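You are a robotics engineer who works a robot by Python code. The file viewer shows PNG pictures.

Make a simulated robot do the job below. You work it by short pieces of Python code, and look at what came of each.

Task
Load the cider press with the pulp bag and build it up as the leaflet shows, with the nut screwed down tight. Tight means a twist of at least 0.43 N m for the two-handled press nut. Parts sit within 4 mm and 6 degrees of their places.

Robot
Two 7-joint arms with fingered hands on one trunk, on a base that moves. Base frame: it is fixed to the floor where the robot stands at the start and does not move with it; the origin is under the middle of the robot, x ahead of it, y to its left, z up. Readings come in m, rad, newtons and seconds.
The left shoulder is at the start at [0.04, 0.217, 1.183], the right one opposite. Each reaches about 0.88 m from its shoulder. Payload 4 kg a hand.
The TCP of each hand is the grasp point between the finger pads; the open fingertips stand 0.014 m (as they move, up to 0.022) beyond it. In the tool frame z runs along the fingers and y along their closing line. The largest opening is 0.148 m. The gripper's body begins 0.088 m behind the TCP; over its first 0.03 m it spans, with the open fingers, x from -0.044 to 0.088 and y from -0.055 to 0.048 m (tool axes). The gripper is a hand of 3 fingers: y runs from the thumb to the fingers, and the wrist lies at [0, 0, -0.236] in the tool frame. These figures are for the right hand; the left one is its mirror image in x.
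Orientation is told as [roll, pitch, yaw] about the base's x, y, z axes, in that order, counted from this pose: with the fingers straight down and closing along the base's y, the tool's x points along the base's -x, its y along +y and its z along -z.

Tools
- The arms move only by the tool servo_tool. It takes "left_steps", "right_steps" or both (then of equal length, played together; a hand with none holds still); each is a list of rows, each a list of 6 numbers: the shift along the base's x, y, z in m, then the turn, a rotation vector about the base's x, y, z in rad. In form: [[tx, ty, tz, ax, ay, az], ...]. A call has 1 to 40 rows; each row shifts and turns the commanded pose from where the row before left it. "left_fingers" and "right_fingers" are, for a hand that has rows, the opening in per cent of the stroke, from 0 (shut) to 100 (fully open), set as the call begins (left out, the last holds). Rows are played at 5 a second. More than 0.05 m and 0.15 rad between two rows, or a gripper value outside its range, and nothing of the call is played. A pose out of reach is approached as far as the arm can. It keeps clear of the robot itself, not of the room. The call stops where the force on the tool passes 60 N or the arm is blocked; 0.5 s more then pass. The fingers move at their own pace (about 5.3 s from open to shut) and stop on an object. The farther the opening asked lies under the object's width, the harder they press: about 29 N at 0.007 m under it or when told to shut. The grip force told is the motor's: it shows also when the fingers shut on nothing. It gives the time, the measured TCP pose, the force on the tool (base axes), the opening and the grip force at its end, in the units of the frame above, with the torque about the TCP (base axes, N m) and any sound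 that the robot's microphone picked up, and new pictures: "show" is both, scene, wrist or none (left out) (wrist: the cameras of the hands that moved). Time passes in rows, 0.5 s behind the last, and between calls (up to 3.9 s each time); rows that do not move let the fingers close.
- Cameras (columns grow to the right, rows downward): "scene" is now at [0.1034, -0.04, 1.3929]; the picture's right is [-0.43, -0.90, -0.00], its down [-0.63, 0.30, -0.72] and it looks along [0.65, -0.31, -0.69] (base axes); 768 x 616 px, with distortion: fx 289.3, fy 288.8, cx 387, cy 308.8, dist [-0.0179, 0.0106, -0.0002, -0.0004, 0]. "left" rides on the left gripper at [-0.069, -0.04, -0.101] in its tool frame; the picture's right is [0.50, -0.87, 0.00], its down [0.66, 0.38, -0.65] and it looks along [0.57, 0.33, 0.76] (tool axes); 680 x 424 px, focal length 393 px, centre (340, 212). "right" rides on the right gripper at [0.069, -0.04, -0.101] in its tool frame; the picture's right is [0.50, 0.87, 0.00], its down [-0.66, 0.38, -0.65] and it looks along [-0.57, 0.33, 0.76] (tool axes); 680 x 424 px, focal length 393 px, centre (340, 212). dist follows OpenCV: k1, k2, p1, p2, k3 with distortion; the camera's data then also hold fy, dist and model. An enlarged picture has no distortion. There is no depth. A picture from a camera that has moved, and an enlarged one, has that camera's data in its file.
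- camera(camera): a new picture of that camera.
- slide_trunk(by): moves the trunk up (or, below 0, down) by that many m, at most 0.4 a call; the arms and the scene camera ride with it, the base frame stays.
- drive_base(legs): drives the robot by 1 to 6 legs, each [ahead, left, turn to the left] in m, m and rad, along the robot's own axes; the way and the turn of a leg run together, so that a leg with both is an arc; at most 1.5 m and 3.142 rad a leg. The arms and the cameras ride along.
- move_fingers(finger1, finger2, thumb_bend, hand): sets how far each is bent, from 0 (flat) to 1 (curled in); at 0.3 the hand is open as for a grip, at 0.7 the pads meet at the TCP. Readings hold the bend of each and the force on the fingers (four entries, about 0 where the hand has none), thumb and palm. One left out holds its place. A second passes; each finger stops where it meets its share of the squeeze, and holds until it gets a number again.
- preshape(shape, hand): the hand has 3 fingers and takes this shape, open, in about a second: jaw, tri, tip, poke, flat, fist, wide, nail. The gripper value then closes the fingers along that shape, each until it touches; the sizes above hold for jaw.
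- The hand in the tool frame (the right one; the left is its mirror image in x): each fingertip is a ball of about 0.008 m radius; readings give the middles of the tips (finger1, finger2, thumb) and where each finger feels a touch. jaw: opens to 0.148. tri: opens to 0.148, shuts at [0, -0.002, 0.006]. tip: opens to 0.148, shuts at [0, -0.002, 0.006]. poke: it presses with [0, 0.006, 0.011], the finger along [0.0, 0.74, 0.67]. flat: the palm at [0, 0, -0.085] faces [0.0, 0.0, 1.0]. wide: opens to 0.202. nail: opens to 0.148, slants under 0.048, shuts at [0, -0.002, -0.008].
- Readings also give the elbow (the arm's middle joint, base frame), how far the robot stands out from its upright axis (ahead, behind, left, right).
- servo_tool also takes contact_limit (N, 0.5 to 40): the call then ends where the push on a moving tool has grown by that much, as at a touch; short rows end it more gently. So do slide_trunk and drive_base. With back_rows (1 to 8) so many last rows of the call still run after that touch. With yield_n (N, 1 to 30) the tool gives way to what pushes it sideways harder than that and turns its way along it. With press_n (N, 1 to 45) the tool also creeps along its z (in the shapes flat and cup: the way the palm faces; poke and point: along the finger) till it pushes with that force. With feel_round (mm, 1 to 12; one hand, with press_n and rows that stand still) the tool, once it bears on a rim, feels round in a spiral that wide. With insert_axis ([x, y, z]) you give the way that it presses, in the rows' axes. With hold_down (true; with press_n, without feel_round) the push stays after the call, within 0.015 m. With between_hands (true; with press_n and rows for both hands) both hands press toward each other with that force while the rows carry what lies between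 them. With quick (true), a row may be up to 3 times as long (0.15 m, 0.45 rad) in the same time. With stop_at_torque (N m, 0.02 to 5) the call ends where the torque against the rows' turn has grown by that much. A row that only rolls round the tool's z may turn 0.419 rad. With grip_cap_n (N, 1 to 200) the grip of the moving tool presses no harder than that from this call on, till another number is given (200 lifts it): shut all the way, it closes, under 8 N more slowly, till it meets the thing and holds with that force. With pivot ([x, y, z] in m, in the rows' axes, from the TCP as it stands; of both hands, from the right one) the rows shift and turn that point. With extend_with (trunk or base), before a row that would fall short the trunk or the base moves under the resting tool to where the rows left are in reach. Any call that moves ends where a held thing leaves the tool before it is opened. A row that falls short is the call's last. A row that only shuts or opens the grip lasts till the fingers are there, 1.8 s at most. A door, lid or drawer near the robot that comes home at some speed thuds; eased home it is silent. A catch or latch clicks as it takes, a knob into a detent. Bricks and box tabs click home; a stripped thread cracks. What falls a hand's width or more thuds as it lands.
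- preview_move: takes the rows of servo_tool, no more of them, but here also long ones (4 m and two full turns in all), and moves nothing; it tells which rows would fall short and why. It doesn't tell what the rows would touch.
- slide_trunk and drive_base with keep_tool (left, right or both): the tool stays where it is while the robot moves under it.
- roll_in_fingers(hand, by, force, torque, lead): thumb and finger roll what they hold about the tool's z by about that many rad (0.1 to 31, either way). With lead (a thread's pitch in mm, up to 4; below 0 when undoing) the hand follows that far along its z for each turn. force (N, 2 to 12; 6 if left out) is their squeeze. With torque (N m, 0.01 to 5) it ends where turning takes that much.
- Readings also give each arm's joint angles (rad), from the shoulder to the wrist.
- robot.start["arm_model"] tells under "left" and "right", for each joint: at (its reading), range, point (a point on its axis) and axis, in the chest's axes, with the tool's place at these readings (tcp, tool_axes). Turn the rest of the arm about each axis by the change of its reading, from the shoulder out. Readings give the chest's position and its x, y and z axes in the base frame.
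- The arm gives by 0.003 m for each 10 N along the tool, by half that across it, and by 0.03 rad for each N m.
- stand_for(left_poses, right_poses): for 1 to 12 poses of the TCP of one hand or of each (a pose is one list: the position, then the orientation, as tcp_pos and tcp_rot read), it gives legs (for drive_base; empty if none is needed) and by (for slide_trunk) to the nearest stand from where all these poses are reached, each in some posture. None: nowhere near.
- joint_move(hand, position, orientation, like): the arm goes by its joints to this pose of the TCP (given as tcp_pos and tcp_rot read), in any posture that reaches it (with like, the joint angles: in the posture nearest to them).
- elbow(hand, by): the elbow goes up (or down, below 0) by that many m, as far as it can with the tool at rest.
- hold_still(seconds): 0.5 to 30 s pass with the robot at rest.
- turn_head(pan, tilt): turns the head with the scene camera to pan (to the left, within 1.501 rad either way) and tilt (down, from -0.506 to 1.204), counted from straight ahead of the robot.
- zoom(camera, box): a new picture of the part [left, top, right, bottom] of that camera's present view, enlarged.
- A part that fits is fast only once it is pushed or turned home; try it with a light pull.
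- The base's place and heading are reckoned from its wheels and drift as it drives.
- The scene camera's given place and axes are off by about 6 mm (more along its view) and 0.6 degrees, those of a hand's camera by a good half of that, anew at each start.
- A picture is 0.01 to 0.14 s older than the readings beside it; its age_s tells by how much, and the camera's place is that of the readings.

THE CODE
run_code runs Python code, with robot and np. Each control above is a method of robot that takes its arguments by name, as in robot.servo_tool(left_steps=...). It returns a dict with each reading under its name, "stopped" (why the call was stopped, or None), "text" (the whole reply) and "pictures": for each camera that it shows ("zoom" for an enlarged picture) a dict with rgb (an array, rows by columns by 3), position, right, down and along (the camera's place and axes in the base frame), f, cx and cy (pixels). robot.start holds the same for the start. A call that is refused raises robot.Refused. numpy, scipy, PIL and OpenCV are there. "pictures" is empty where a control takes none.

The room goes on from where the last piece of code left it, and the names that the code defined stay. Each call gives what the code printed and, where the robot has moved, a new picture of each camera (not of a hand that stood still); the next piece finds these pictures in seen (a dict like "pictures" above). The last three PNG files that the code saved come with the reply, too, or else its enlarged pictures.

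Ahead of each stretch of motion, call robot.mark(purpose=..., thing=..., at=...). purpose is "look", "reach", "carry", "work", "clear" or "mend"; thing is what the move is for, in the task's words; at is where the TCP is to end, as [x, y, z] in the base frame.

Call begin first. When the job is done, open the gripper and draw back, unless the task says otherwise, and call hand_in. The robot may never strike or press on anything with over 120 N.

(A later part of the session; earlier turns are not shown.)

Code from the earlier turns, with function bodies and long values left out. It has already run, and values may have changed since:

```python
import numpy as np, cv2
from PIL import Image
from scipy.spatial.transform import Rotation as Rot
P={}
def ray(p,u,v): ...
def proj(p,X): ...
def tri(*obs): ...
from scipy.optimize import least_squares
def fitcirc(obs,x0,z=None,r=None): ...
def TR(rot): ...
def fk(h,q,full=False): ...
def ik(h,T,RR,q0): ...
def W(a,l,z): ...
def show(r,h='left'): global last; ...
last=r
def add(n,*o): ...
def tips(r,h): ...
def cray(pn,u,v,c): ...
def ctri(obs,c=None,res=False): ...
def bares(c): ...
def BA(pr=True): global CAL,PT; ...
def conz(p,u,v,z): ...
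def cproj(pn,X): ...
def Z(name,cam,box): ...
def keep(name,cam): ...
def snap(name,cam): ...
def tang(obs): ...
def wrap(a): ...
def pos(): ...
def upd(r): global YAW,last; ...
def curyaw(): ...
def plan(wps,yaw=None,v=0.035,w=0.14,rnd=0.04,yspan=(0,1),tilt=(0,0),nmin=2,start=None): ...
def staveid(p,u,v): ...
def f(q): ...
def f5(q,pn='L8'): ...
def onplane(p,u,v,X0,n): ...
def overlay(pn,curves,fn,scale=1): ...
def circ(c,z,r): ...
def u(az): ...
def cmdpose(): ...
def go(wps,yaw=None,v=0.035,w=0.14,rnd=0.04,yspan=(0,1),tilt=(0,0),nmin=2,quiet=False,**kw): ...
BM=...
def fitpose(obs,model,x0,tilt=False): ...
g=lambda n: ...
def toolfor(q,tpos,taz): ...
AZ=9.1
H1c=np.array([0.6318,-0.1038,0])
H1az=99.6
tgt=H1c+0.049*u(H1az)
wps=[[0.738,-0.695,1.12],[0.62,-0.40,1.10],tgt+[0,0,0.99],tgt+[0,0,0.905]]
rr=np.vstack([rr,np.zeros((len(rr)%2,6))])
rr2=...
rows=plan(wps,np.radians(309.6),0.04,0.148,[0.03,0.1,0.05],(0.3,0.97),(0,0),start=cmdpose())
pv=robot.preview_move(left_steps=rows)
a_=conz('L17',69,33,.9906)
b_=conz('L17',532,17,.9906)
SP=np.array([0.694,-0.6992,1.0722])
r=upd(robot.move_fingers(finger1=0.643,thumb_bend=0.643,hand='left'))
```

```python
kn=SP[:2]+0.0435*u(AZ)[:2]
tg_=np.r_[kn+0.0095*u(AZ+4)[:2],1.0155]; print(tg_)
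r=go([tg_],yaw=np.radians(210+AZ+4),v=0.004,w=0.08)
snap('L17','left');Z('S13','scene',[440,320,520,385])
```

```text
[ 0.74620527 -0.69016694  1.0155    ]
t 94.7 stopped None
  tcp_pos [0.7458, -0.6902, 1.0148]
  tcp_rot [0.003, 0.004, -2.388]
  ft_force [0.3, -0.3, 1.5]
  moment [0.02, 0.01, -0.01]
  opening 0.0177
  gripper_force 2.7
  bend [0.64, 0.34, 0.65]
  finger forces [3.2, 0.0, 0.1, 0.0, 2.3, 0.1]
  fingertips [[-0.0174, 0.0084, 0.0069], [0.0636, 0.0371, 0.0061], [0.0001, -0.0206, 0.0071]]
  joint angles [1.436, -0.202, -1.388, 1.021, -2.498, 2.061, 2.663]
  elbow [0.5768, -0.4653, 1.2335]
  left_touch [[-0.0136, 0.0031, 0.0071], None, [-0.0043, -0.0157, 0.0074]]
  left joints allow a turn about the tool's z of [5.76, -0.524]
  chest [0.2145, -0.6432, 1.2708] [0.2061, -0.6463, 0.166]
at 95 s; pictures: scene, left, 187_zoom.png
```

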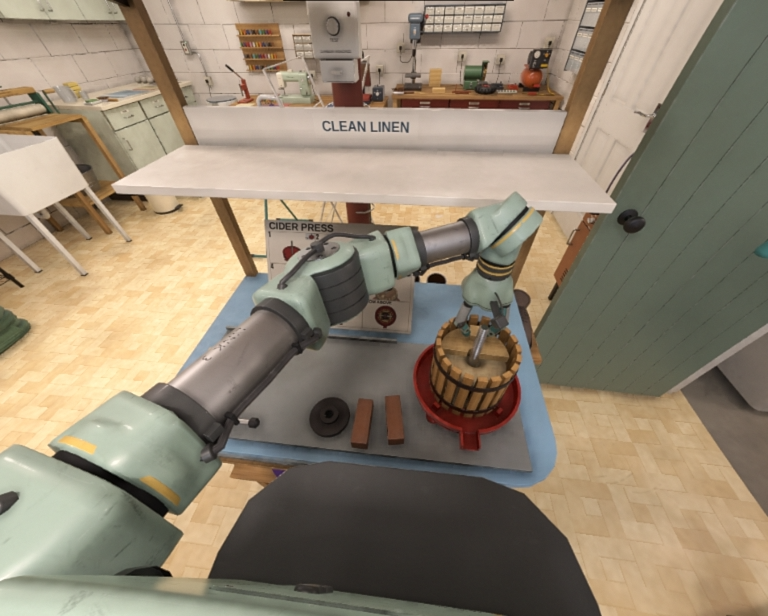

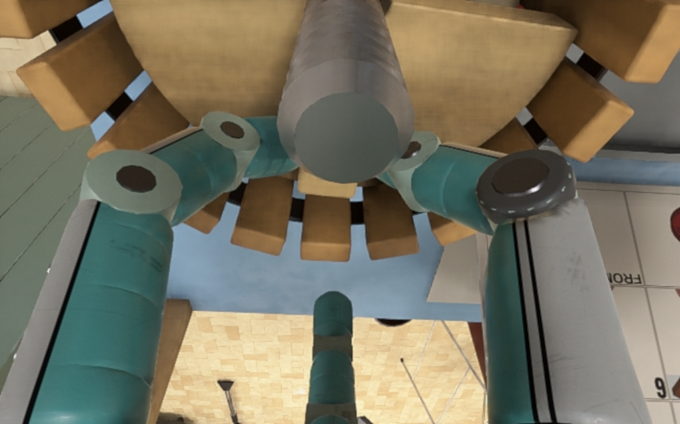

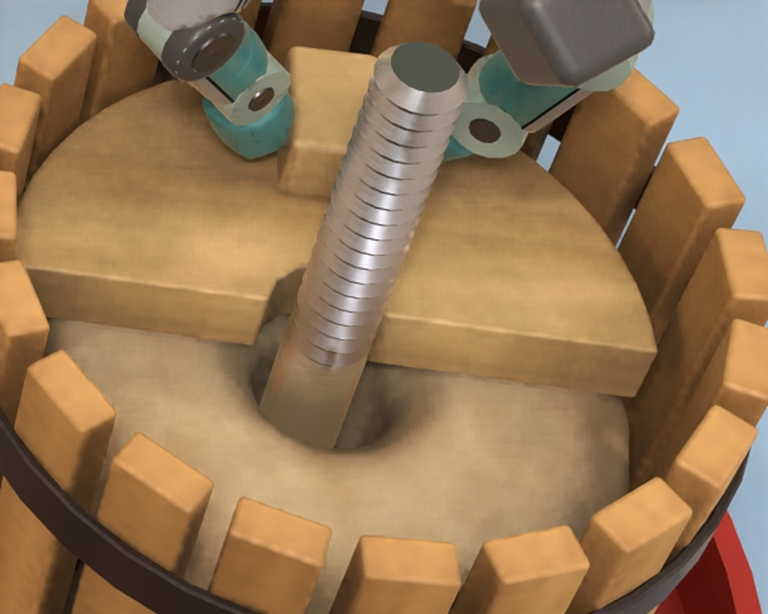

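```python
def edge(pn,tipL,other,spuv,z=.9906):
    a_=conz(pn,*tipL,z);b_=conz(pn,*other,z); d=(b_-a_)/np.linalg.norm(b_-a_); c=a_+d*0.0687
    print('az',round(np.degrees(np.arctan2(d[1],d[0]))-90,1),'centre off',(c-conz(pn,*spuv,1.0722))[:2].round(4))
edge('S13',(657,353),(30,271),(425,67))
edge('L17',(579,29),(400,4),(348,138))
```

```text
az 5.6 centre off [-0.0003  0.0024]
az -173.8 centre off [0.0021 0.0017]
at 95 s; pictures: none, as the robot has not moved
```

```python
tg_=np.r_[kn+0.0095*u(AZ+8.5)[:2]+[0.001,0],1.0157]
r=go([tg_],yaw=np.radians(210+AZ+8.5),v=0.004,w=0.05,quiet=True)
Z('S14','scene',[440,320,520,385])
robot.mark(purpose='clear',thing='half pressing board',at=[0.745,-0.69,1.11])
r=upd(robot.move_fingers(finger1=0.57,thumb_bend=0.57,hand='left')); show(r)
snap('L17','left');Z('S13','scene',[440,320,520,385])
```

```text
t 96.6 stopped None
  tcp_pos [0.746, -0.6892, 1.0165]
  tcp_rot [-0.003, -0.003, -2.311]
  ft_force [0.1, 0.0, -0.3]
  moment [-0.02, -0.01, -0.01]
  opening 0.0434
  gripper_force 0.0
  bend [0.56, 0.34, 0.56]
  finger forces [0.0, 0.0, 0.1, 0.1, 0.1, 0.0]
  fingertips [[-0.0303, 0.0163, 0.0072], [0.0636, 0.0371, 0.0061], [-0.0002, -0.0344, 0.0067]]
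  joint angles [1.435, -0.204, -1.379, 1.011, -2.505, 2.075, 2.724]
  elbow [0.5735, -0.4678, 1.2293]
  left_mean force [-0.26, -0.03, -0.06]
  right_mean force [0.04, 0.0, 0.02]
  chest [0.2147, -0.6429, 1.2708] [0.2061, -0.6463, 0.166]
at 97 s; pictures: scene, left, 191_zoom.png, 194_zoom.png
```

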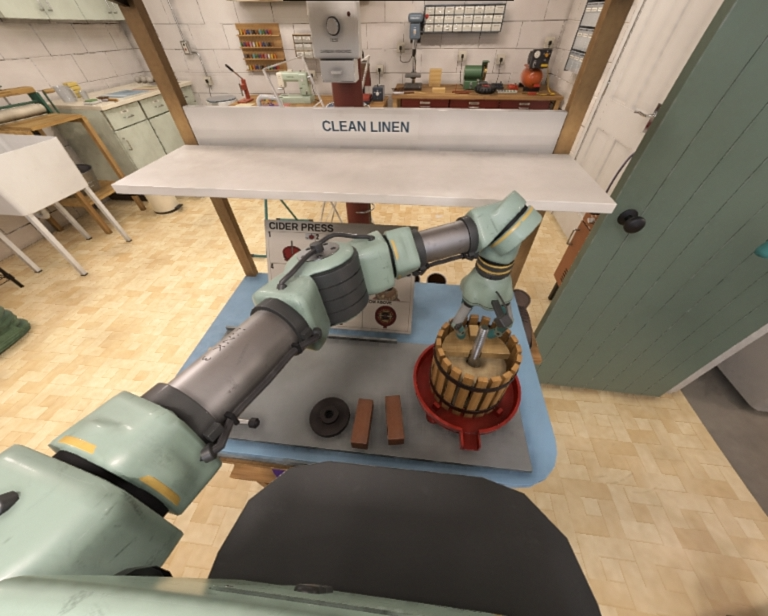

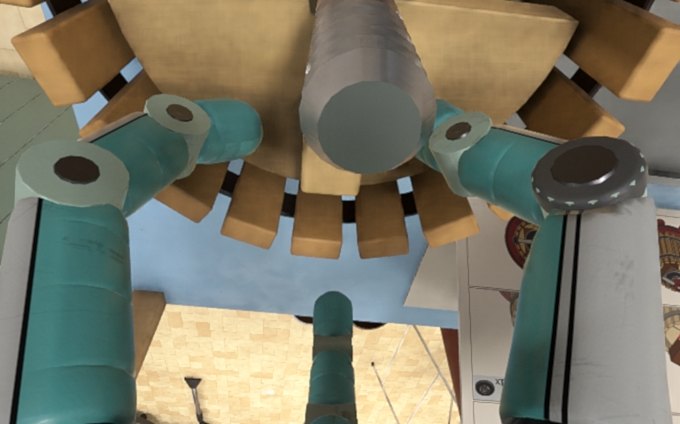

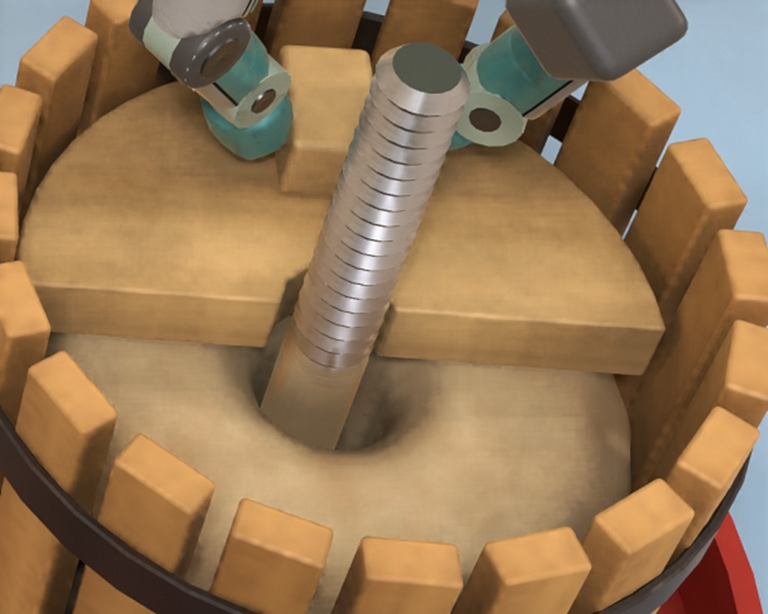

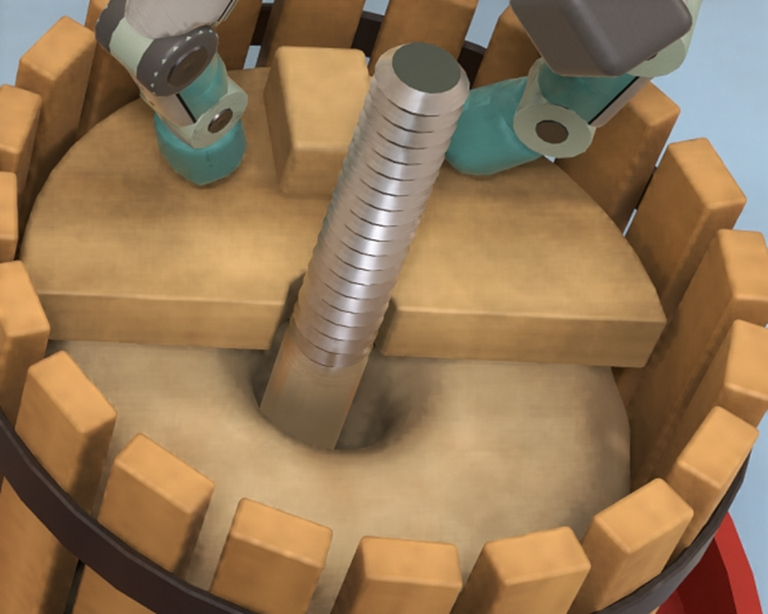

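```python
edge('S13',(666,321),(38,293),(426,67))
tgt=H1c+0.049*u(H1az)
robot.mark(purpose='reach',thing='second half pressing board',at=[tgt[0],tgt[1],0.871])
wps=[[0.744,-0.689,1.125],[0.62,-0.40,1.10],tgt+[0,0,0.99],tgt+[0,0,0.90]]
rows=plan(wps,np.radians(69.6),0.04,0.148,[0.025,0.1,0.05],(0.12,0.95),(0,0),start=cmdpose()); print(len(rows))
pv=robot.preview_move(left_steps=rows); print(pv['text'])
assert 'every row is in reach' in pv
r=upd(robot.servo_tool(left_steps=rows))
r=upd(robot.move_fingers(finger1=0.34,finger2=0.57,hand='left')); show(r)
snap('L18','left');Z('S11','scene',[150,290,275,400])
```

```text
az 11.7 centre off [ 0.0013 -0.0005]
25
every row is in reach
left fingertips at the last pose, as now bent (base frame): [[0.619, -0.022, 0.893], [0.567, -0.103, 0.894], [0.655, -0.067, 0.893]]
t 104.0 stopped None
  tcp_pos [0.6222, -0.0544, 0.9013]
  tcp_rot [0.002, -0.001, 1.216]
  ft_force [-0.3, 1.1, -0.5]
  moment [0.01, 0.01, -0.03]
  opening 0.0805
  gripper_force 0.1
  bend [0.35, 0.55, 0.56]
  finger forces [0.1, 0.1, 0.1, 0.0, 0.0, 0.1]
  fingertips [[-0.063, 0.0373, 0.0062], [0.0301, 0.0173, 0.0062], [-0.0002, -0.0344, 0.0067]]
  joint angles [1.415, 1.066, -1.785, 1.225, -1.936, 1.438, -0.773]
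  elbow [0.3592, -0.0864, 1.236]
  left_mean force [-0.09, -0.04, 0.11]
  right_mean force [0.18, -0.07, -0.18]
  chest [0.2127, -0.6418, 1.271] [0.2061, -0.6463, 0.166]
at 104 s; pictures: scene, left, 201_zoom.png
```

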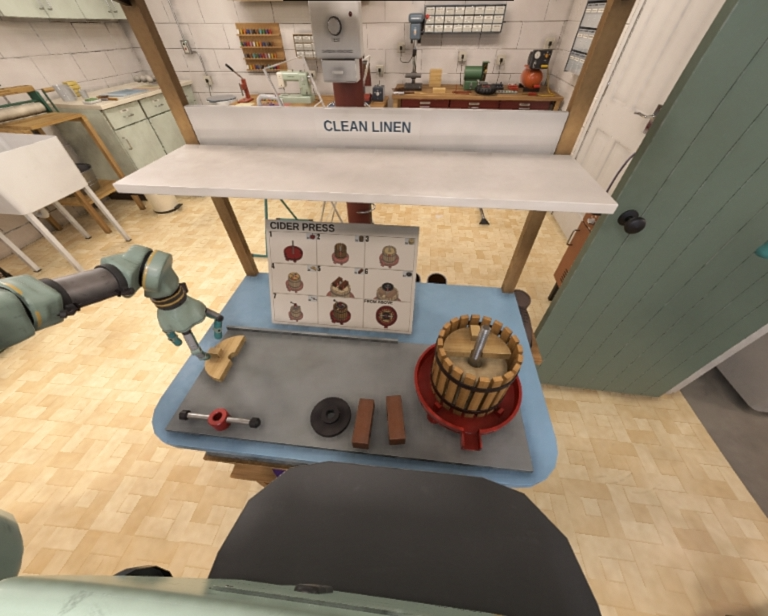

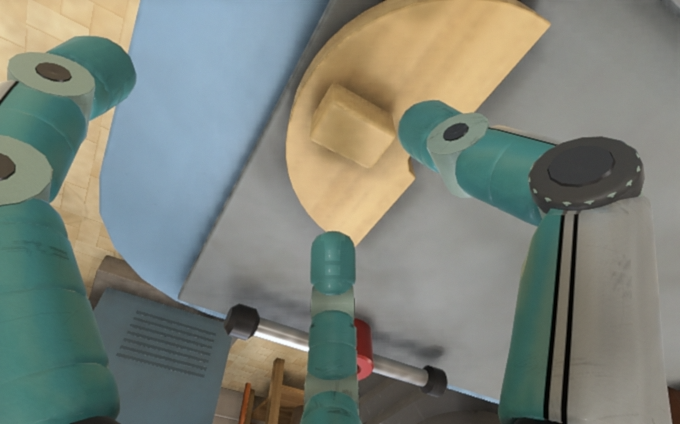

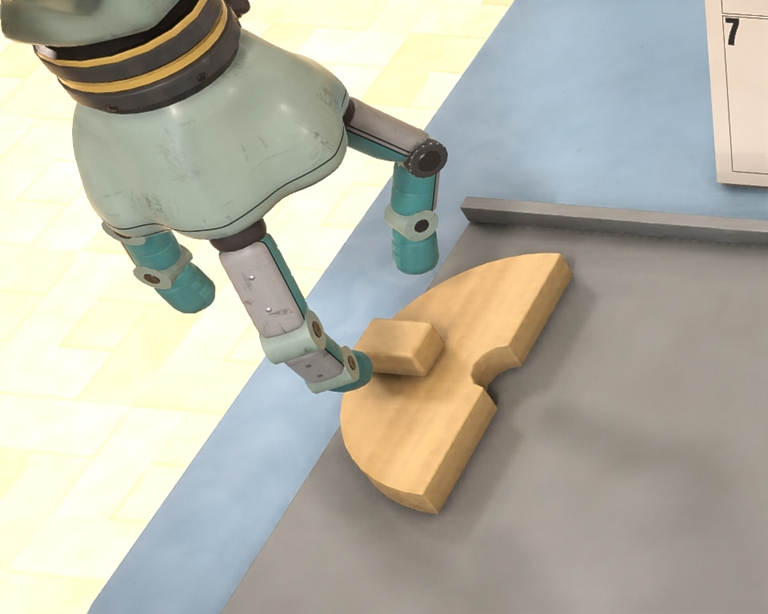

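```python
q=fitpose([('L18',{'tipL':(551,25),'nR':(415,178),'koL':(325,104),'koR':(310,139),'kiR':(369,168),'kiL':(397,135)})],BM,[.63,-.1,.845,1.74])
qs=fitpose([('S11',{'tipL':(561,253),'tipR':(423,495),'tipLb':(573,275),'tipRb':(438,515),'nL':(507,346),'nR':(485,389)})],BM,[.63,-.1,.845,1.74])
print(conz('L18',551,25,0.8465),conz('L18',415,178,0.8465),conz('S11',561,253,0.8465),conz('S11',485,389,0.8465))
print(cproj('S11',tips(last,'left')))
```

```text
pose [ 0.6347 -0.1061  0.8459] deg [100.2] rms px 2.27
pose [ 0.6303 -0.1066  0.8481] deg [99.2] rms px 0.66
[ 0.70228578 -0.09380752  0.8465    ] [ 0.62282502 -0.10632297  0.8465    ] [ 0.69921626 -0.09331888  0.8465    ] [ 0.61898179 -0.10717346  0.8465    ]
[[193.97134277 286.99959842]
 [347.53109882 355.22836666]
 [415.49390169 249.7352816 ]]
at 104 s; pictures: none, as the robot has not moved
```

```python
r=go([[0.6253,-0.0585,0.870]],yaw=np.radians(69.6),v=0.012)
assert max(r['left_finger forces'])<1
r=upd(robot.move_fingers(finger2=0.652,thumb_bend=0.652,hand='left')); show(r)
snap('L19','left');Z('S11','scene',[175,315,265,395])
```

```text
t 105.2 stopped None
  tcp_pos [0.6239, -0.0592, 0.8694]
  tcp_rot [0.004, 0.001, 1.216]
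  ft_force [0.6, -0.4, 0.0]
  moment [0.02, 0.0, 0.0]
  opening 0.0803
  gripper_force 0.1
  bend [0.34, 0.56, 0.56]
  finger forces [0.0, 0.1, 0.0, 0.0, 0.0, 0.0]
  fingertips [[-0.063, 0.0373, 0.0062], [0.0292, 0.0176, 0.0062], [-0.0002, -0.0344, 0.0067]]
  joint angles [1.34, 1.031, -1.772, 1.176, -1.915, 1.368, -0.757]
  elbow [0.3642, -0.092, 1.2184]
  left joints allow a turn about the tool's z of [2.269, -3.84]
  chest [0.2127, -0.6418, 1.271] [0.2061, -0.6463, 0.166]
t 106.5 stopped None
  tcp_pos [0.6239, -0.0592, 0.8691]
  tcp_rot [0.004, -0.001, 1.216]
  ft_force [-0.2, 0.6, 0.1]
  moment [0.03, -0.02, 0.02]
  opening 0.0707
  gripper_force 6.8
  bend [0.34, 0.66, 0.64]
  finger forces [0.1, 6.9, 0.0, 0.0, 6.7, 0.1]
  fingertips [[-0.063, 0.0373, 0.0062], [0.0132, 0.0079, 0.0058], [0.0002, -0.0206, 0.0066]]
  joint angles [1.34, 1.031, -1.772, 1.176, -1.915, 1.367, -0.756]
  elbow [0.3642, -0.092, 1.2184]
  left_mean force [0.44, -0.12, -0.16]
  left_touch [None, [0.0116, 0.0036, 0.0063], [0.0022, -0.015, 0.0053]]
  right_mean force [-0.07, 0.06, 0.13]
  chest [0.2128, -0.6418, 1.271] [0.2061, -0.6463, 0.166]
at 107 s; pictures: scene, left, 207_zoom.png
```

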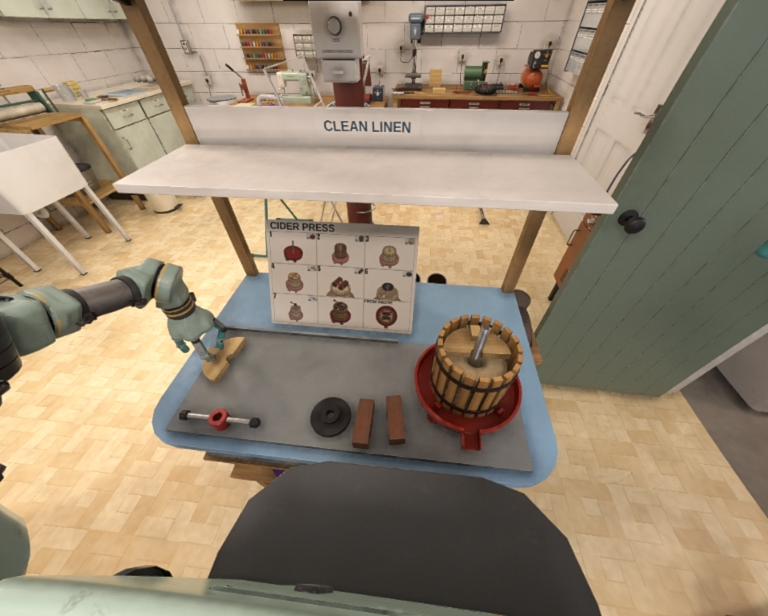

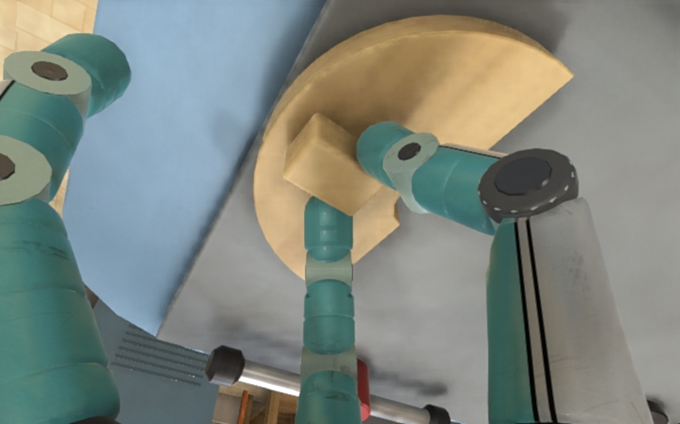

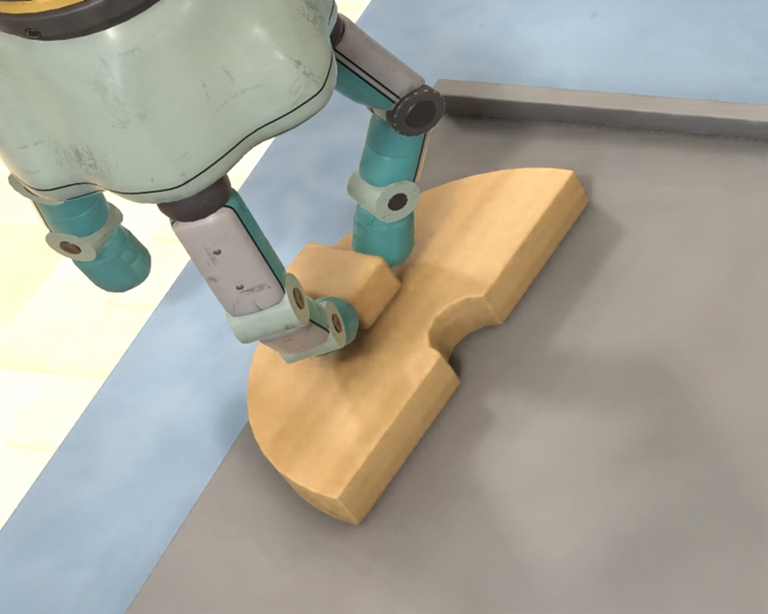

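```python
tg_=np.r_[SP[:2],0]+0.066*u(180+AZ)
robot.mark(purpose='carry',thing='second half pressing board',at=[0.645,-0.707,1.015])
r=go([[0.62,-0.062,1.02],[0.61,-0.40,1.115],tg_+[0,0.02,1.115],tg_+[0,0,1.08]],yaw=np.radians(170),v=0.035,w=0.12,rnd=[0.09,0.1,0.03],yspan=(0.08,0.85))
snap('L20','left');Z('S12','scene',[415,290,545,410]); Z('R5','right',[440,130,600,290])
```

```text
t 112.6 stopped None
  tcp_pos [0.6296, -0.7113, 1.0797]
  tcp_rot [-0.002, 0.001, 2.968]
  ft_force [-0.4, 0.1, -1.1]
  moment [0.02, 0.04, 0.01]
  opening 0.0716
  gripper_force 7.3
  bend [0.34, 0.67, 0.63]
  finger forces [0.0, 7.3, 0.0, 0.1, 7.5, 0.0]
  fingertips [[-0.063, 0.0373, 0.0062], [0.0126, 0.0077, 0.0052], [0.0001, -0.0218, 0.0061]]
  joint angles [1.581, -0.12, -1.433, 1.562, -2.293, 2.11, 2.192]
  elbow [0.5784, -0.4363, 1.2784]
  left_touch [None, [0.01, 0.0019, 0.006], [0.0018, -0.0158, 0.0065]]
  left joints allow a turn about the tool's z of [5.236, -1.222]
  chest [0.2142, -0.6437, 1.2707] [0.2061, -0.6463, 0.166]
at 113 s; pictures: scene, left, 212_zoom.png, 213_zoom.png
```

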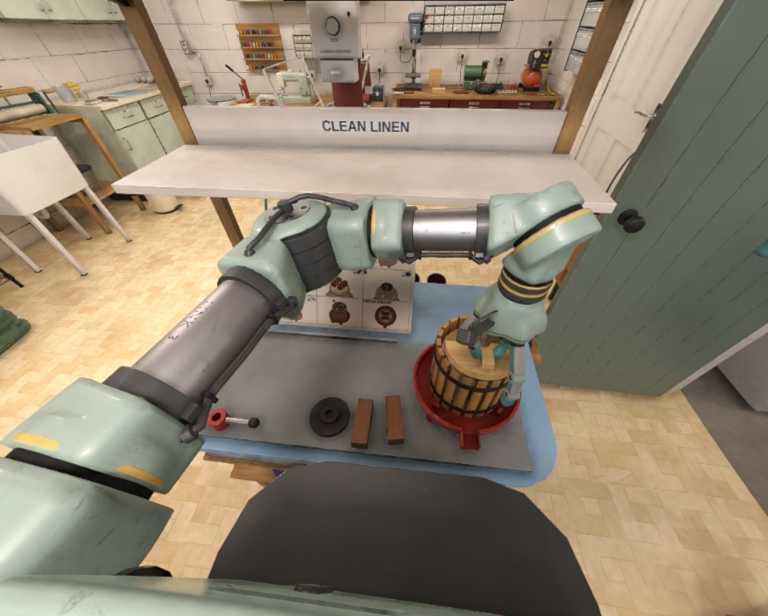

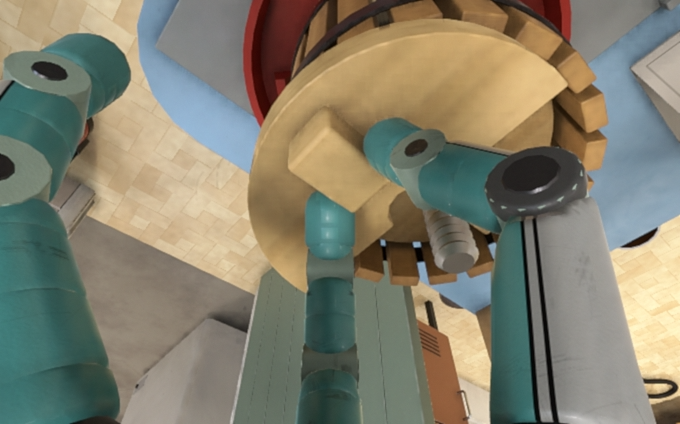

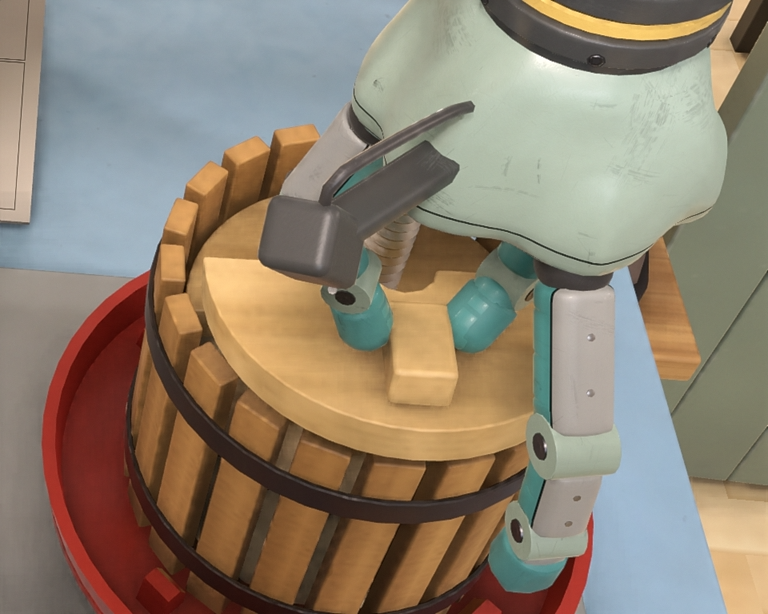

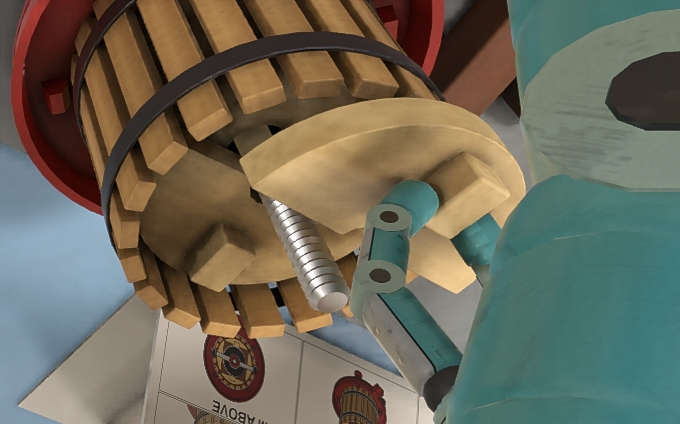

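```python
def fitboard(obs,arcs,x0):
    th=np.linspace(-np.pi/2,np.pi/2,600); A=np.c_[0.0687*np.cos(th),0.0687*np.sin(th),0*th]
    def f(q):
        Rm=Rot.from_euler('xyz',[q[4],q[5],q[3]]).as_matrix(); e=[]
        for pn,d in obs:
            for k,uv in d.items():
                o,dd=cray(pn,*uv,CAL); e+=list(np.cross(q[:3]+Rm@np.array(BM[k])-o,dd))
        for pn,zz,l in arcs:
            C=q[:3]+(A+[0,0,zz])@Rm.T
            for uv in l:
                o,dd=cray(pn,*uv,CAL); e.append(np.linalg.norm(np.cross(C-o,dd),axis=1).min())
        return np.array(e)*1000
    so=least_squares(f,list(x0)+[0,0],x_scale=.01); q=so.x
    print('pose',q[:3].round(4),'deg',np.degrees(q[3:]).round(1),'rms mm',np.std(so.fun).round(2)); return q
oS=('S12',{'tipL':(203,258),'nR':(434,271),'koL':(393,370),'koR':(458,373),'kiL':(390,304),'kiR':(447,305)})
oR=('R5',{'tipL':(457,293),'tipR':(248,186),'tipRb':(238,161),'nR':(342,234)})
oL=('L20',{'tipL':(567,83),'nR':(394,225),'koL':(329,127),'koR':(287,167),'kiR':(352,213)})
aR=('R5',-0.017,[(280,132),(340,105),(400,97),(460,107),(500,137)])
aS=('S12',-0.017,[(235,370),(290,421),(360,452),(440,461),(500,452)])
aL=('L20',-0.017,[(290,82),(350,39),(430,19),(490,28)])
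aL2=('L20',0,[(248,200),(262,250),(300,289)])
q1=fitboard([oS,oR],[aR,aS],[.68,-.7,1.055,3.3]); sp1=conz('R5',332,302,1.0722); print(sp1,q1[:3]-sp1)
q2=fitboard([oL],[aL,aL2],[.68,-.7,1.055,3.3]); sp2=conz('L20',458,263,1.0722); print(sp2,q2[:3]-sp2)
print(np.array([t for t in last['left_touch'] if t])@TR(last['left_tcp_rot']).T+pos())
```

```text
pose [ 0.6738 -0.7021  1.0547] deg [187.8   3.7  -3. ] rms mm 0.5
[ 0.69597221 -0.69972331  1.0722    ] [-0.02214522 -0.00238567 -0.01753368]
pose [ 0.6728 -0.7026  1.053 ] deg [187.4   4.9  -2.5] rms mm 0.29
[ 0.6922838  -0.69899176  1.0722    ] [-0.01946761 -0.00363301 -0.01915827]
[[ 0.63912952 -0.71488788  1.07370622]
 [ 0.63411057 -0.69603671  1.07323342]]
at 113 s; pictures: none, as the robot has not moved
```

```python
q=np.array([0.673,-0.7022,1.054,np.radians(187.6),np.radians(4.3),np.radians(-2.7)])
Tt,tl_,yw=toolfor(q,np.r_[SP[:2],1.042]+0.001*u(191),191); print(Tt,np.degrees(tl_),np.degrees(yw))
r=go([Tt],yaw=yw,tilt=tl_,v=0.008,w=0.05)
snap('L20','left');Z('S12','scene',[415,290,545,410]); Z('R5','right',[440,130,600,290])
```

```text
[ 0.64942996 -0.71299738  1.06527598] [-5.02941547  1.32825466] 173.29302608479824
t 115.0 stopped None
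  tcp_pos [0.6496, -0.7135, 1.0646]
  tcp_rot [-0.089, 0.022, 3.022]
  ft_force [-0.4, -0.7, -0.4]
  moment [0.01, 0.01, -0.02]
  opening 0.0716
  gripper_force 7.7
  bend [0.34, 0.67, 0.63]
  finger forces [0.0, 7.3, 0.1, 0.0, 7.4, 0.1]
  fingertips [[-0.063, 0.0373, 0.0062], [0.0126, 0.0077, 0.0052], [0.0001, -0.0218, 0.0061]]
  joint angles [1.6, -0.182, -1.508, 1.447, -2.323, 2.117, 2.187]
  elbow [0.5763, -0.4581, 1.2847]
  left_touch [None, [0.0096, 0.0017, 0.0062], [0.0021, -0.016, 0.0061]]
  left joints allow a turn about the tool's z of [5.236, -1.047]
  chest [0.2142, -0.6437, 1.2707] [0.2061, -0.6463, 0.166]
at 115 s; pictures: scene, left, 218_zoom.png, 219_zoom.png
```

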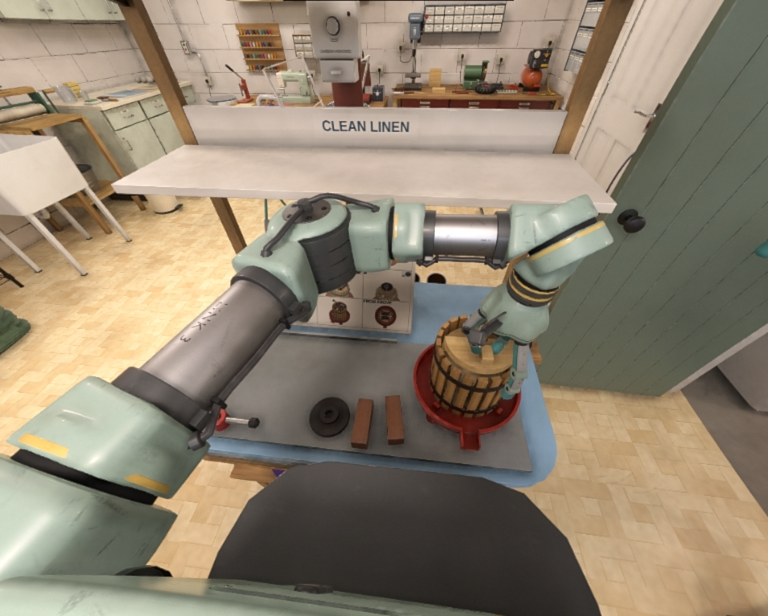

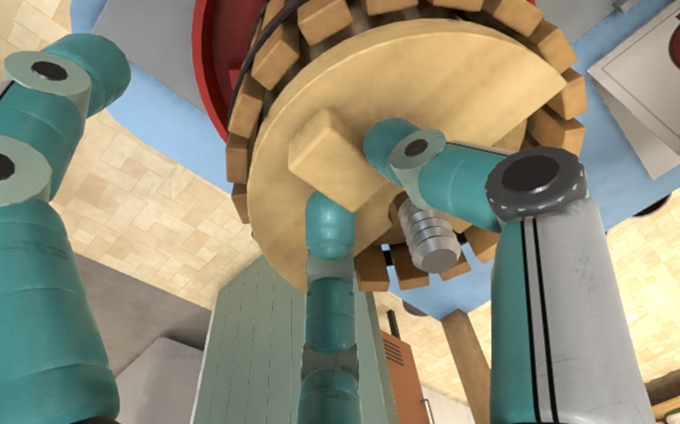

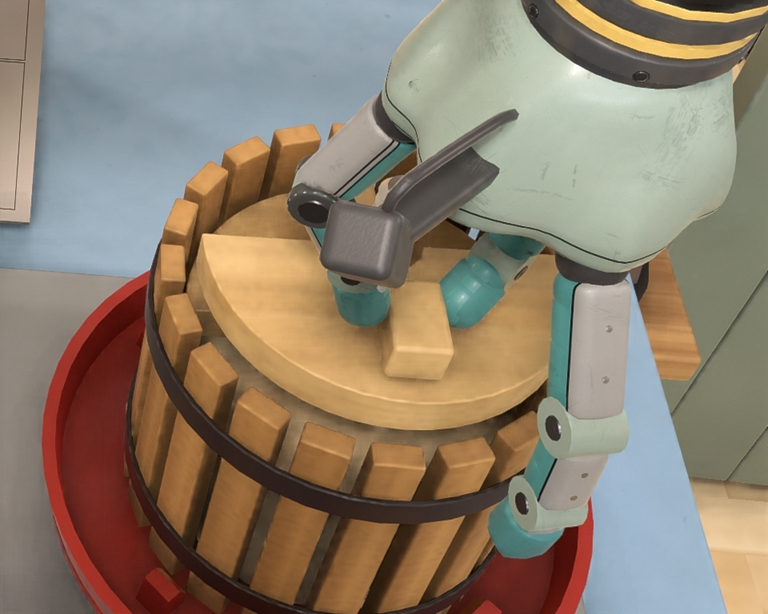

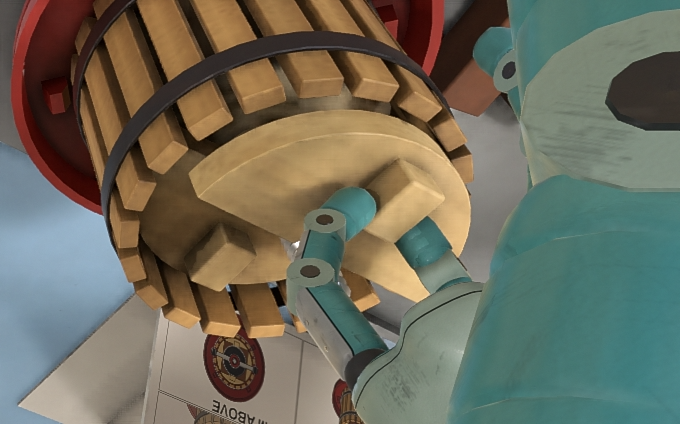

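```python
q1=fitboard([('S12',{'tipL':(201,234),'nR':(423,248),'koL':(390,345),'koR':(453,347),'kiR':(441,282)}),('R5',{'tipR':(197,197),'tipRb':(188,174)})],[('R5',-0.017,[(230,142),(280,118),(340,109),(400,120),(440,146)]),('S12',-0.017,[(225,335),(280,388),(350,421),(430,431),(490,421),(535,398)])],[.69,-.7,1.04,3.3]); d1=q1[:3]-sp1; print(d1)
q2=fitboard([oL],[aL,aL2],[.68,-.7,1.055,3.3]); sp2=conz('L20',440,262,1.0722); d2=q2[:3]-sp2; print(sp2,d2)
```

```text
pose [ 0.6946 -0.7009  1.0414] deg [189.6   1.7  -1.8] rms mm 0.63
[-0.00141474 -0.00114514 -0.03079322]
pose [ 0.6927 -0.698   1.0405] deg [190.5   0.2   0. ] rms mm 0.28
[ 0.69241921 -0.6970962   1.0722    ] [ 0.00031704 -0.00092257 -0.03172776]
at 115 s; pictures: none, as the robot has not moved
```

```python
tg_=pos()+[-0.0004,0.0007,0]
r=go([tg_+[0,0,-0.004],tg_+[0,0,-0.0495]],yaw=yw+0.01,tilt=tl_,yspan=(0,0.2),rnd=0.003,v=0.006,contact_limit=2.5)
snap('L20','left');Z('S12','scene',[415,290,545,410]); Z('R5','right',[440,130,600,290])
```

```text
t 117.9 stopped None
  tcp_pos [0.651, -0.7138, 1.0152]
  tcp_rot [-0.089, 0.02, 3.032]
  ft_force [-0.8, -0.3, -1.0]
  moment [-0.03, 0.0, 0.02]
  opening 0.0716
  gripper_force 7.6
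  bend [0.34, 0.67, 0.63]
  finger forces [0.0, 7.3, 0.0, 0.0, 7.4, 0.0]
  fingertips [[-0.063, 0.0373, 0.0062], [0.0126, 0.0077, 0.0052], [0.0001, -0.0218, 0.0061]]
  joint angles [1.506, -0.183, -1.559, 1.436, -2.37, 2.051, 2.227]
  elbow [0.5767, -0.4565, 1.2504]
  left_touch [None, [0.0108, 0.0016, 0.0069], [0.0017, -0.0158, 0.0063]]
  left joints allow a turn about the tool's z of [5.411, -1.047]
  chest [0.2143, -0.6437, 1.2707] [0.2061, -0.6463, 0.166]
at 118 s; pictures: scene, left, 224_zoom.png, 225_zoom.png
```

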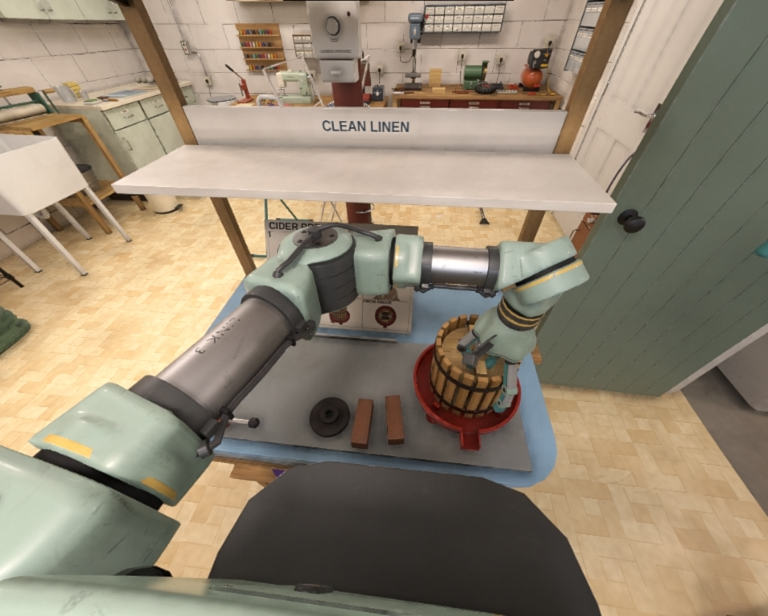

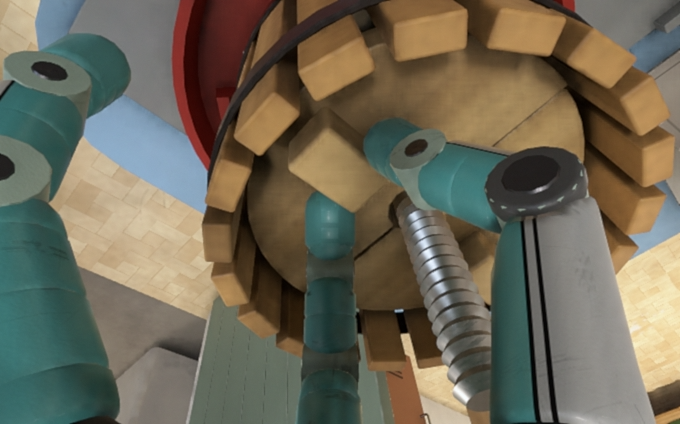

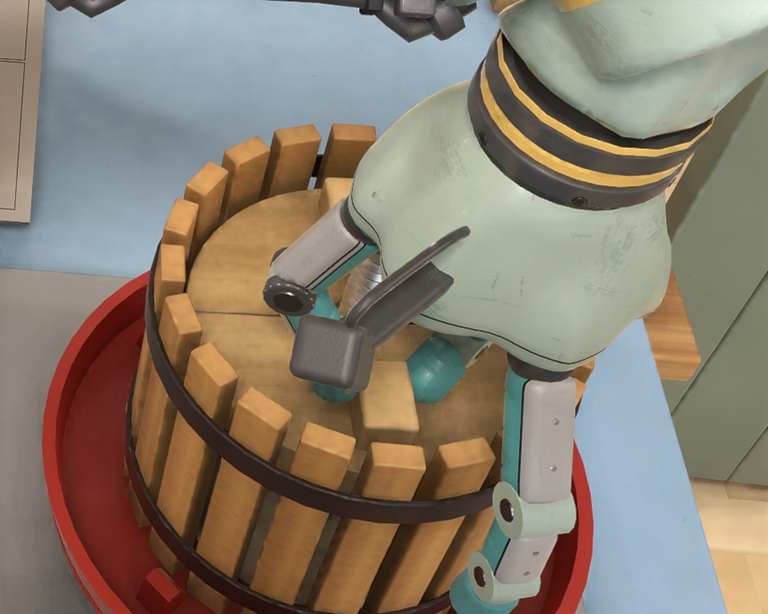

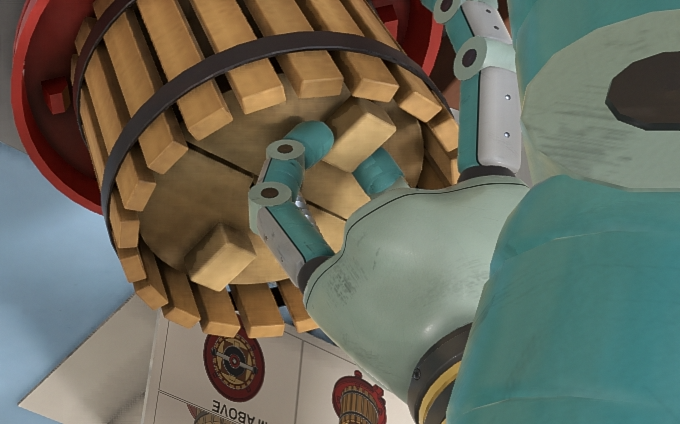

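```python
robot.mark(purpose='clear',thing='second half pressing board',at=[0.648,-0.713,1.08])
r=upd(robot.move_fingers(finger2=0.585,thumb_bend=0.585,hand='left')); show(r)
snap('L21','left'); Image.fromarray(P['L21']['rgb']).save('l21.png')
assert max(r['left_finger forces'])<1
Ac=np.mean([PT[k] for k in('A nl','A nr','A fl','A fr')],0); Bc=np.mean([PT[k] for k in('B nl','B nr','B fl','B fr')],0); print(Ac,Bc)
tgt=np.r_[Ac[:2],0]-0.0085*u(99.4)
robot.mark(purpose='reach',thing='wooden block',at=[tgt[0],tgt[1],0.863])
r=go([[0.649,-0.713,1.09],[0.565,-0.55,1.06],tgt+[0,0,0.96],tgt+[0,0,0.90]],yaw=np.radians(189.4),rnd=[0.03,0.06,0.04],yspan=(0.2,0.9),left_fingers=36)
snap('L22','left');Z('S13','scene',[425,305,530,400])
Image.fromarray(P['S13']['rgb']).save('s13.png')
```

```text
t 119.0 stopped None
  tcp_pos [0.6505, -0.7136, 1.0151]
  tcp_rot [-0.089, 0.023, 3.032]
  ft_force [-0.5, -0.1, -0.4]
  moment [0.04, 0.0, 0.01]
  opening 0.078
  gripper_force 0.1
  bend [0.34, 0.58, 0.58]
  finger forces [0.1, 0.0, 0.0, 0.0, 0.1, 0.1]
  fingertips [[-0.063, 0.0373, 0.0062], [0.0255, 0.0157, 0.0054], [-0.0004, -0.0313, 0.0057]]
  joint angles [1.508, -0.185, -1.559, 1.436, -2.37, 2.051, 2.225]
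  elbow [0.5767, -0.4565, 1.2504]
  left_mean force [0.07, -0.19, -0.23]
  right_mean force [-0.27, 0.01, -0.14]
  chest [0.2141, -0.6437, 1.2707] [0.2061, -0.6463, 0.166]
[ 0.555    -0.4962    0.859275] [ 0.58115 -0.56055  0.8591 ]
t 122.6 stopped None
  tcp_pos [0.5553, -0.5057, 0.9003]
  tcp_rot [0.003, 0.0, -2.979]
  ft_force [0.3, -0.4, 0.0]
  moment [0.02, 0.0, 0.0]
  opening 0.0725
  gripper_force 0.1
  bend [0.5, 0.5, 0.51]
  finger forces [0.0, 0.0, 0.0, 0.1, 0.0, 0.1]
  fingertips [[-0.0388, 0.0216, 0.0063], [0.0386, 0.0222, 0.006], [-0.0002, -0.0448, 0.0062]]
  joint angles [1.15, 0.482, -1.55, 2.121, -2.63, 1.969, 2.55]
  elbow [0.4951, -0.2288, 1.1384]
  left joints allow a turn about the tool's z of [6.283, -0.698]
  chest [0.2119, -0.6428, 1.2734] [0.2061, -0.6463, 0.166]
at 123 s; pictures: scene, left, l21.png, s13.png
```

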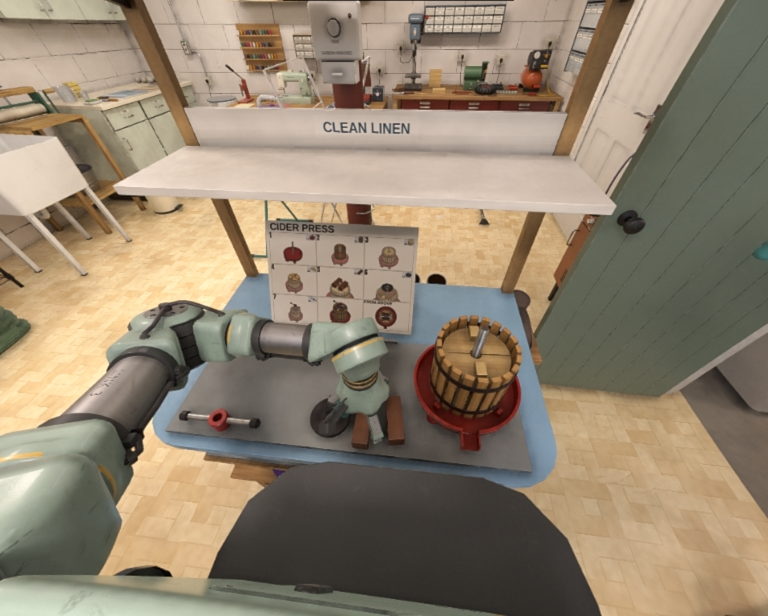

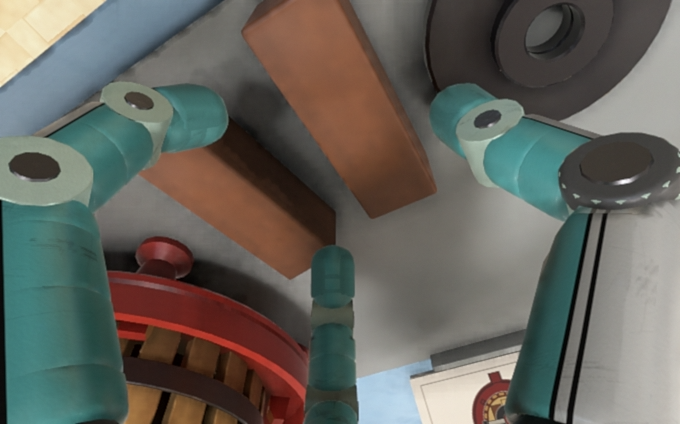

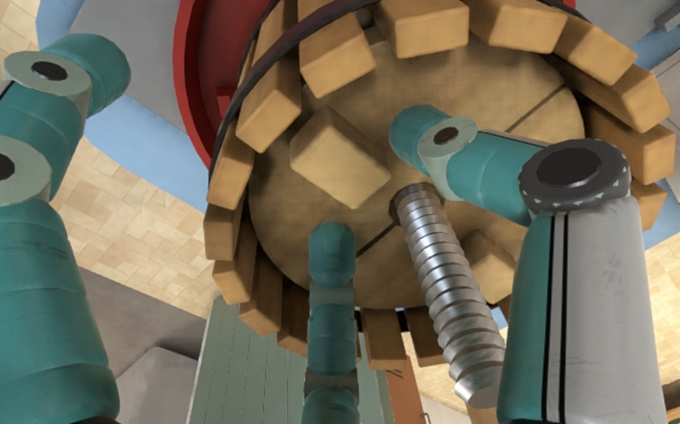

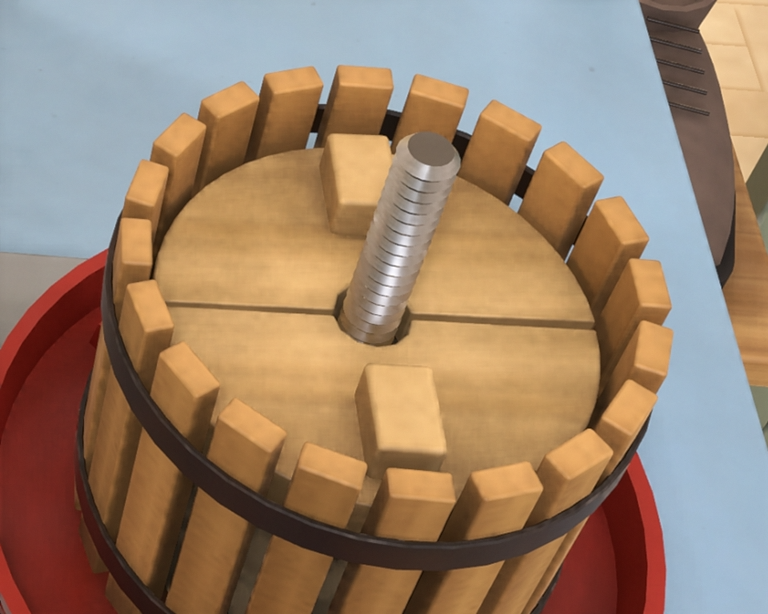

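```python
edge('S13',(594,321),(165,301),(431,148)); edge('S13',(594,329),(167,307),(431,148))
BK={'nl':(-.0483,.0165,0),'nr':(-.0483,-.0165,0),'fl':(.0483,.0165,0),'fr':(.0483,-.0165,0),'nlb':(-.0483,.0165,-.0315),'nrb':(-.0483,-.0165,-.0315),'flb':(.0483,.0165,-.0315),'frb':(.0483,-.0165,-.0315)}
q=fitpose([('L22',{'nr':(241,33),'fr':(372,220),'fl':(438,191)})],BK,[.555,-.496,.86,.16])
print([conz('L22',*uv,0.8605).round(4) for uv in [(241,33),(372,220),(438,191),(291,280)]], conz('L22',555,33,0.846))
add('A nr',('L22',241,33));add('A fr',('L22',372,220));add('A fl',('L22',438,191));add('B fr',('L22',291,280));add('disc top',('L22',555,33))
print(ctri([('L22',372,220),('L9',133,233)]) if 0 else '', ctri([('L22',291,280),('L1a',365,373)]),ctri([('L22',372,220),('L1a',316,294),('L5',143,67)]))
```

```text
az 11.7 centre off [ 0.0014 -0.0005]
az 11.3 centre off [-0.0014 -0.0004]
pose [ 0.554  -0.4945  0.8609] deg [9.7] rms px 0.41
[array([ 0.5092, -0.519 ,  0.8605]), array([ 0.6051, -0.5029,  0.8605]), array([ 0.5988, -0.4701,  0.8605]), array([ 0.6319, -0.5579,  0.8605])] [ 0.55256221 -0.41450754  0.846     ]
 (array([ 0.6339, -0.5591,  0.859 ]), [0.3, 0.3]) (array([ 0.6059, -0.5034,  0.8607]), [0.9, 1.1, 0.9])
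at 123 s; pictures: none, as the robot has not moved
```

```python
r=go([[0.5562,-0.5036,0.8635]],yaw=np.radians(189.6),v=0.012)
assert max(r['left_finger forces'])<1
r=upd(robot.servo_tool(left_steps=[[0]*6]*3,left_fingers=0,grip_cap_n=10)); show(r)
snap('L23','left')
```

```text
t 124.3 stopped None
  tcp_pos [0.5563, -0.5013, 0.864]
  tcp_rot [0.001, 0.001, -2.971]
  ft_force [-0.4, 0.7, -0.3]
  moment [0.0, 0.0, -0.03]
  opening 0.0725
  gripper_force 0.0
  bend [0.5, 0.5, 0.51]
  finger forces [0.0, 0.1, 0.0, 0.1, 0.0, 0.0]
  fingertips [[-0.0388, 0.0216, 0.0063], [0.0386, 0.0222, 0.006], [-0.0002, -0.0448, 0.0062]]
  joint angles [1.08, 0.483, -1.576, 2.061, -2.681, 1.906, 2.543]
  elbow [0.4836, -0.2303, 1.1152]
  left joints allow a turn about the tool's z of [6.283, -0.524]
  chest [0.2119, -0.6428, 1.2734] [0.2061, -0.6463, 0.166]
t 126.6 stopped None
  tcp_pos [0.5562, -0.5014, 0.8639]
  tcp_rot [0.002, 0.001, -2.971]
  ft_force [-0.4, -0.8, -0.2]
  moment [-0.01, 0.03, 0.0]
  opening 0.0414
  gripper_force 9.8
  bend [0.61, 0.62, 0.58]
  finger forces [5.6, 6.8, 0.0, 0.0, 12.1, 0.0]
  fingertips [[-0.0207, 0.0149, 0.0043], [0.0191, 0.0145, 0.0046], [-0.0002, -0.0302, 0.0061]]
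  joint angles [1.08, 0.483, -1.576, 2.061, -2.681, 1.906, 2.543]
  elbow [0.4836, -0.2303, 1.1152]
  left_mean force [0.11, 0.14, 0.24]
  left_touch [[-0.0203, 0.0089, 0.0045], [0.0197, 0.0084, 0.0049], [0.0001, -0.025, 0.0061]]
  right_mean force [0.07, 0.04, 0.05]
  left joints allow a turn about the tool's z of [6.283, -0.524]
  chest [0.2119, -0.6429, 1.2734] [0.2061, -0.6463, 0.166]
at 127 s; pictures: scene, left
```

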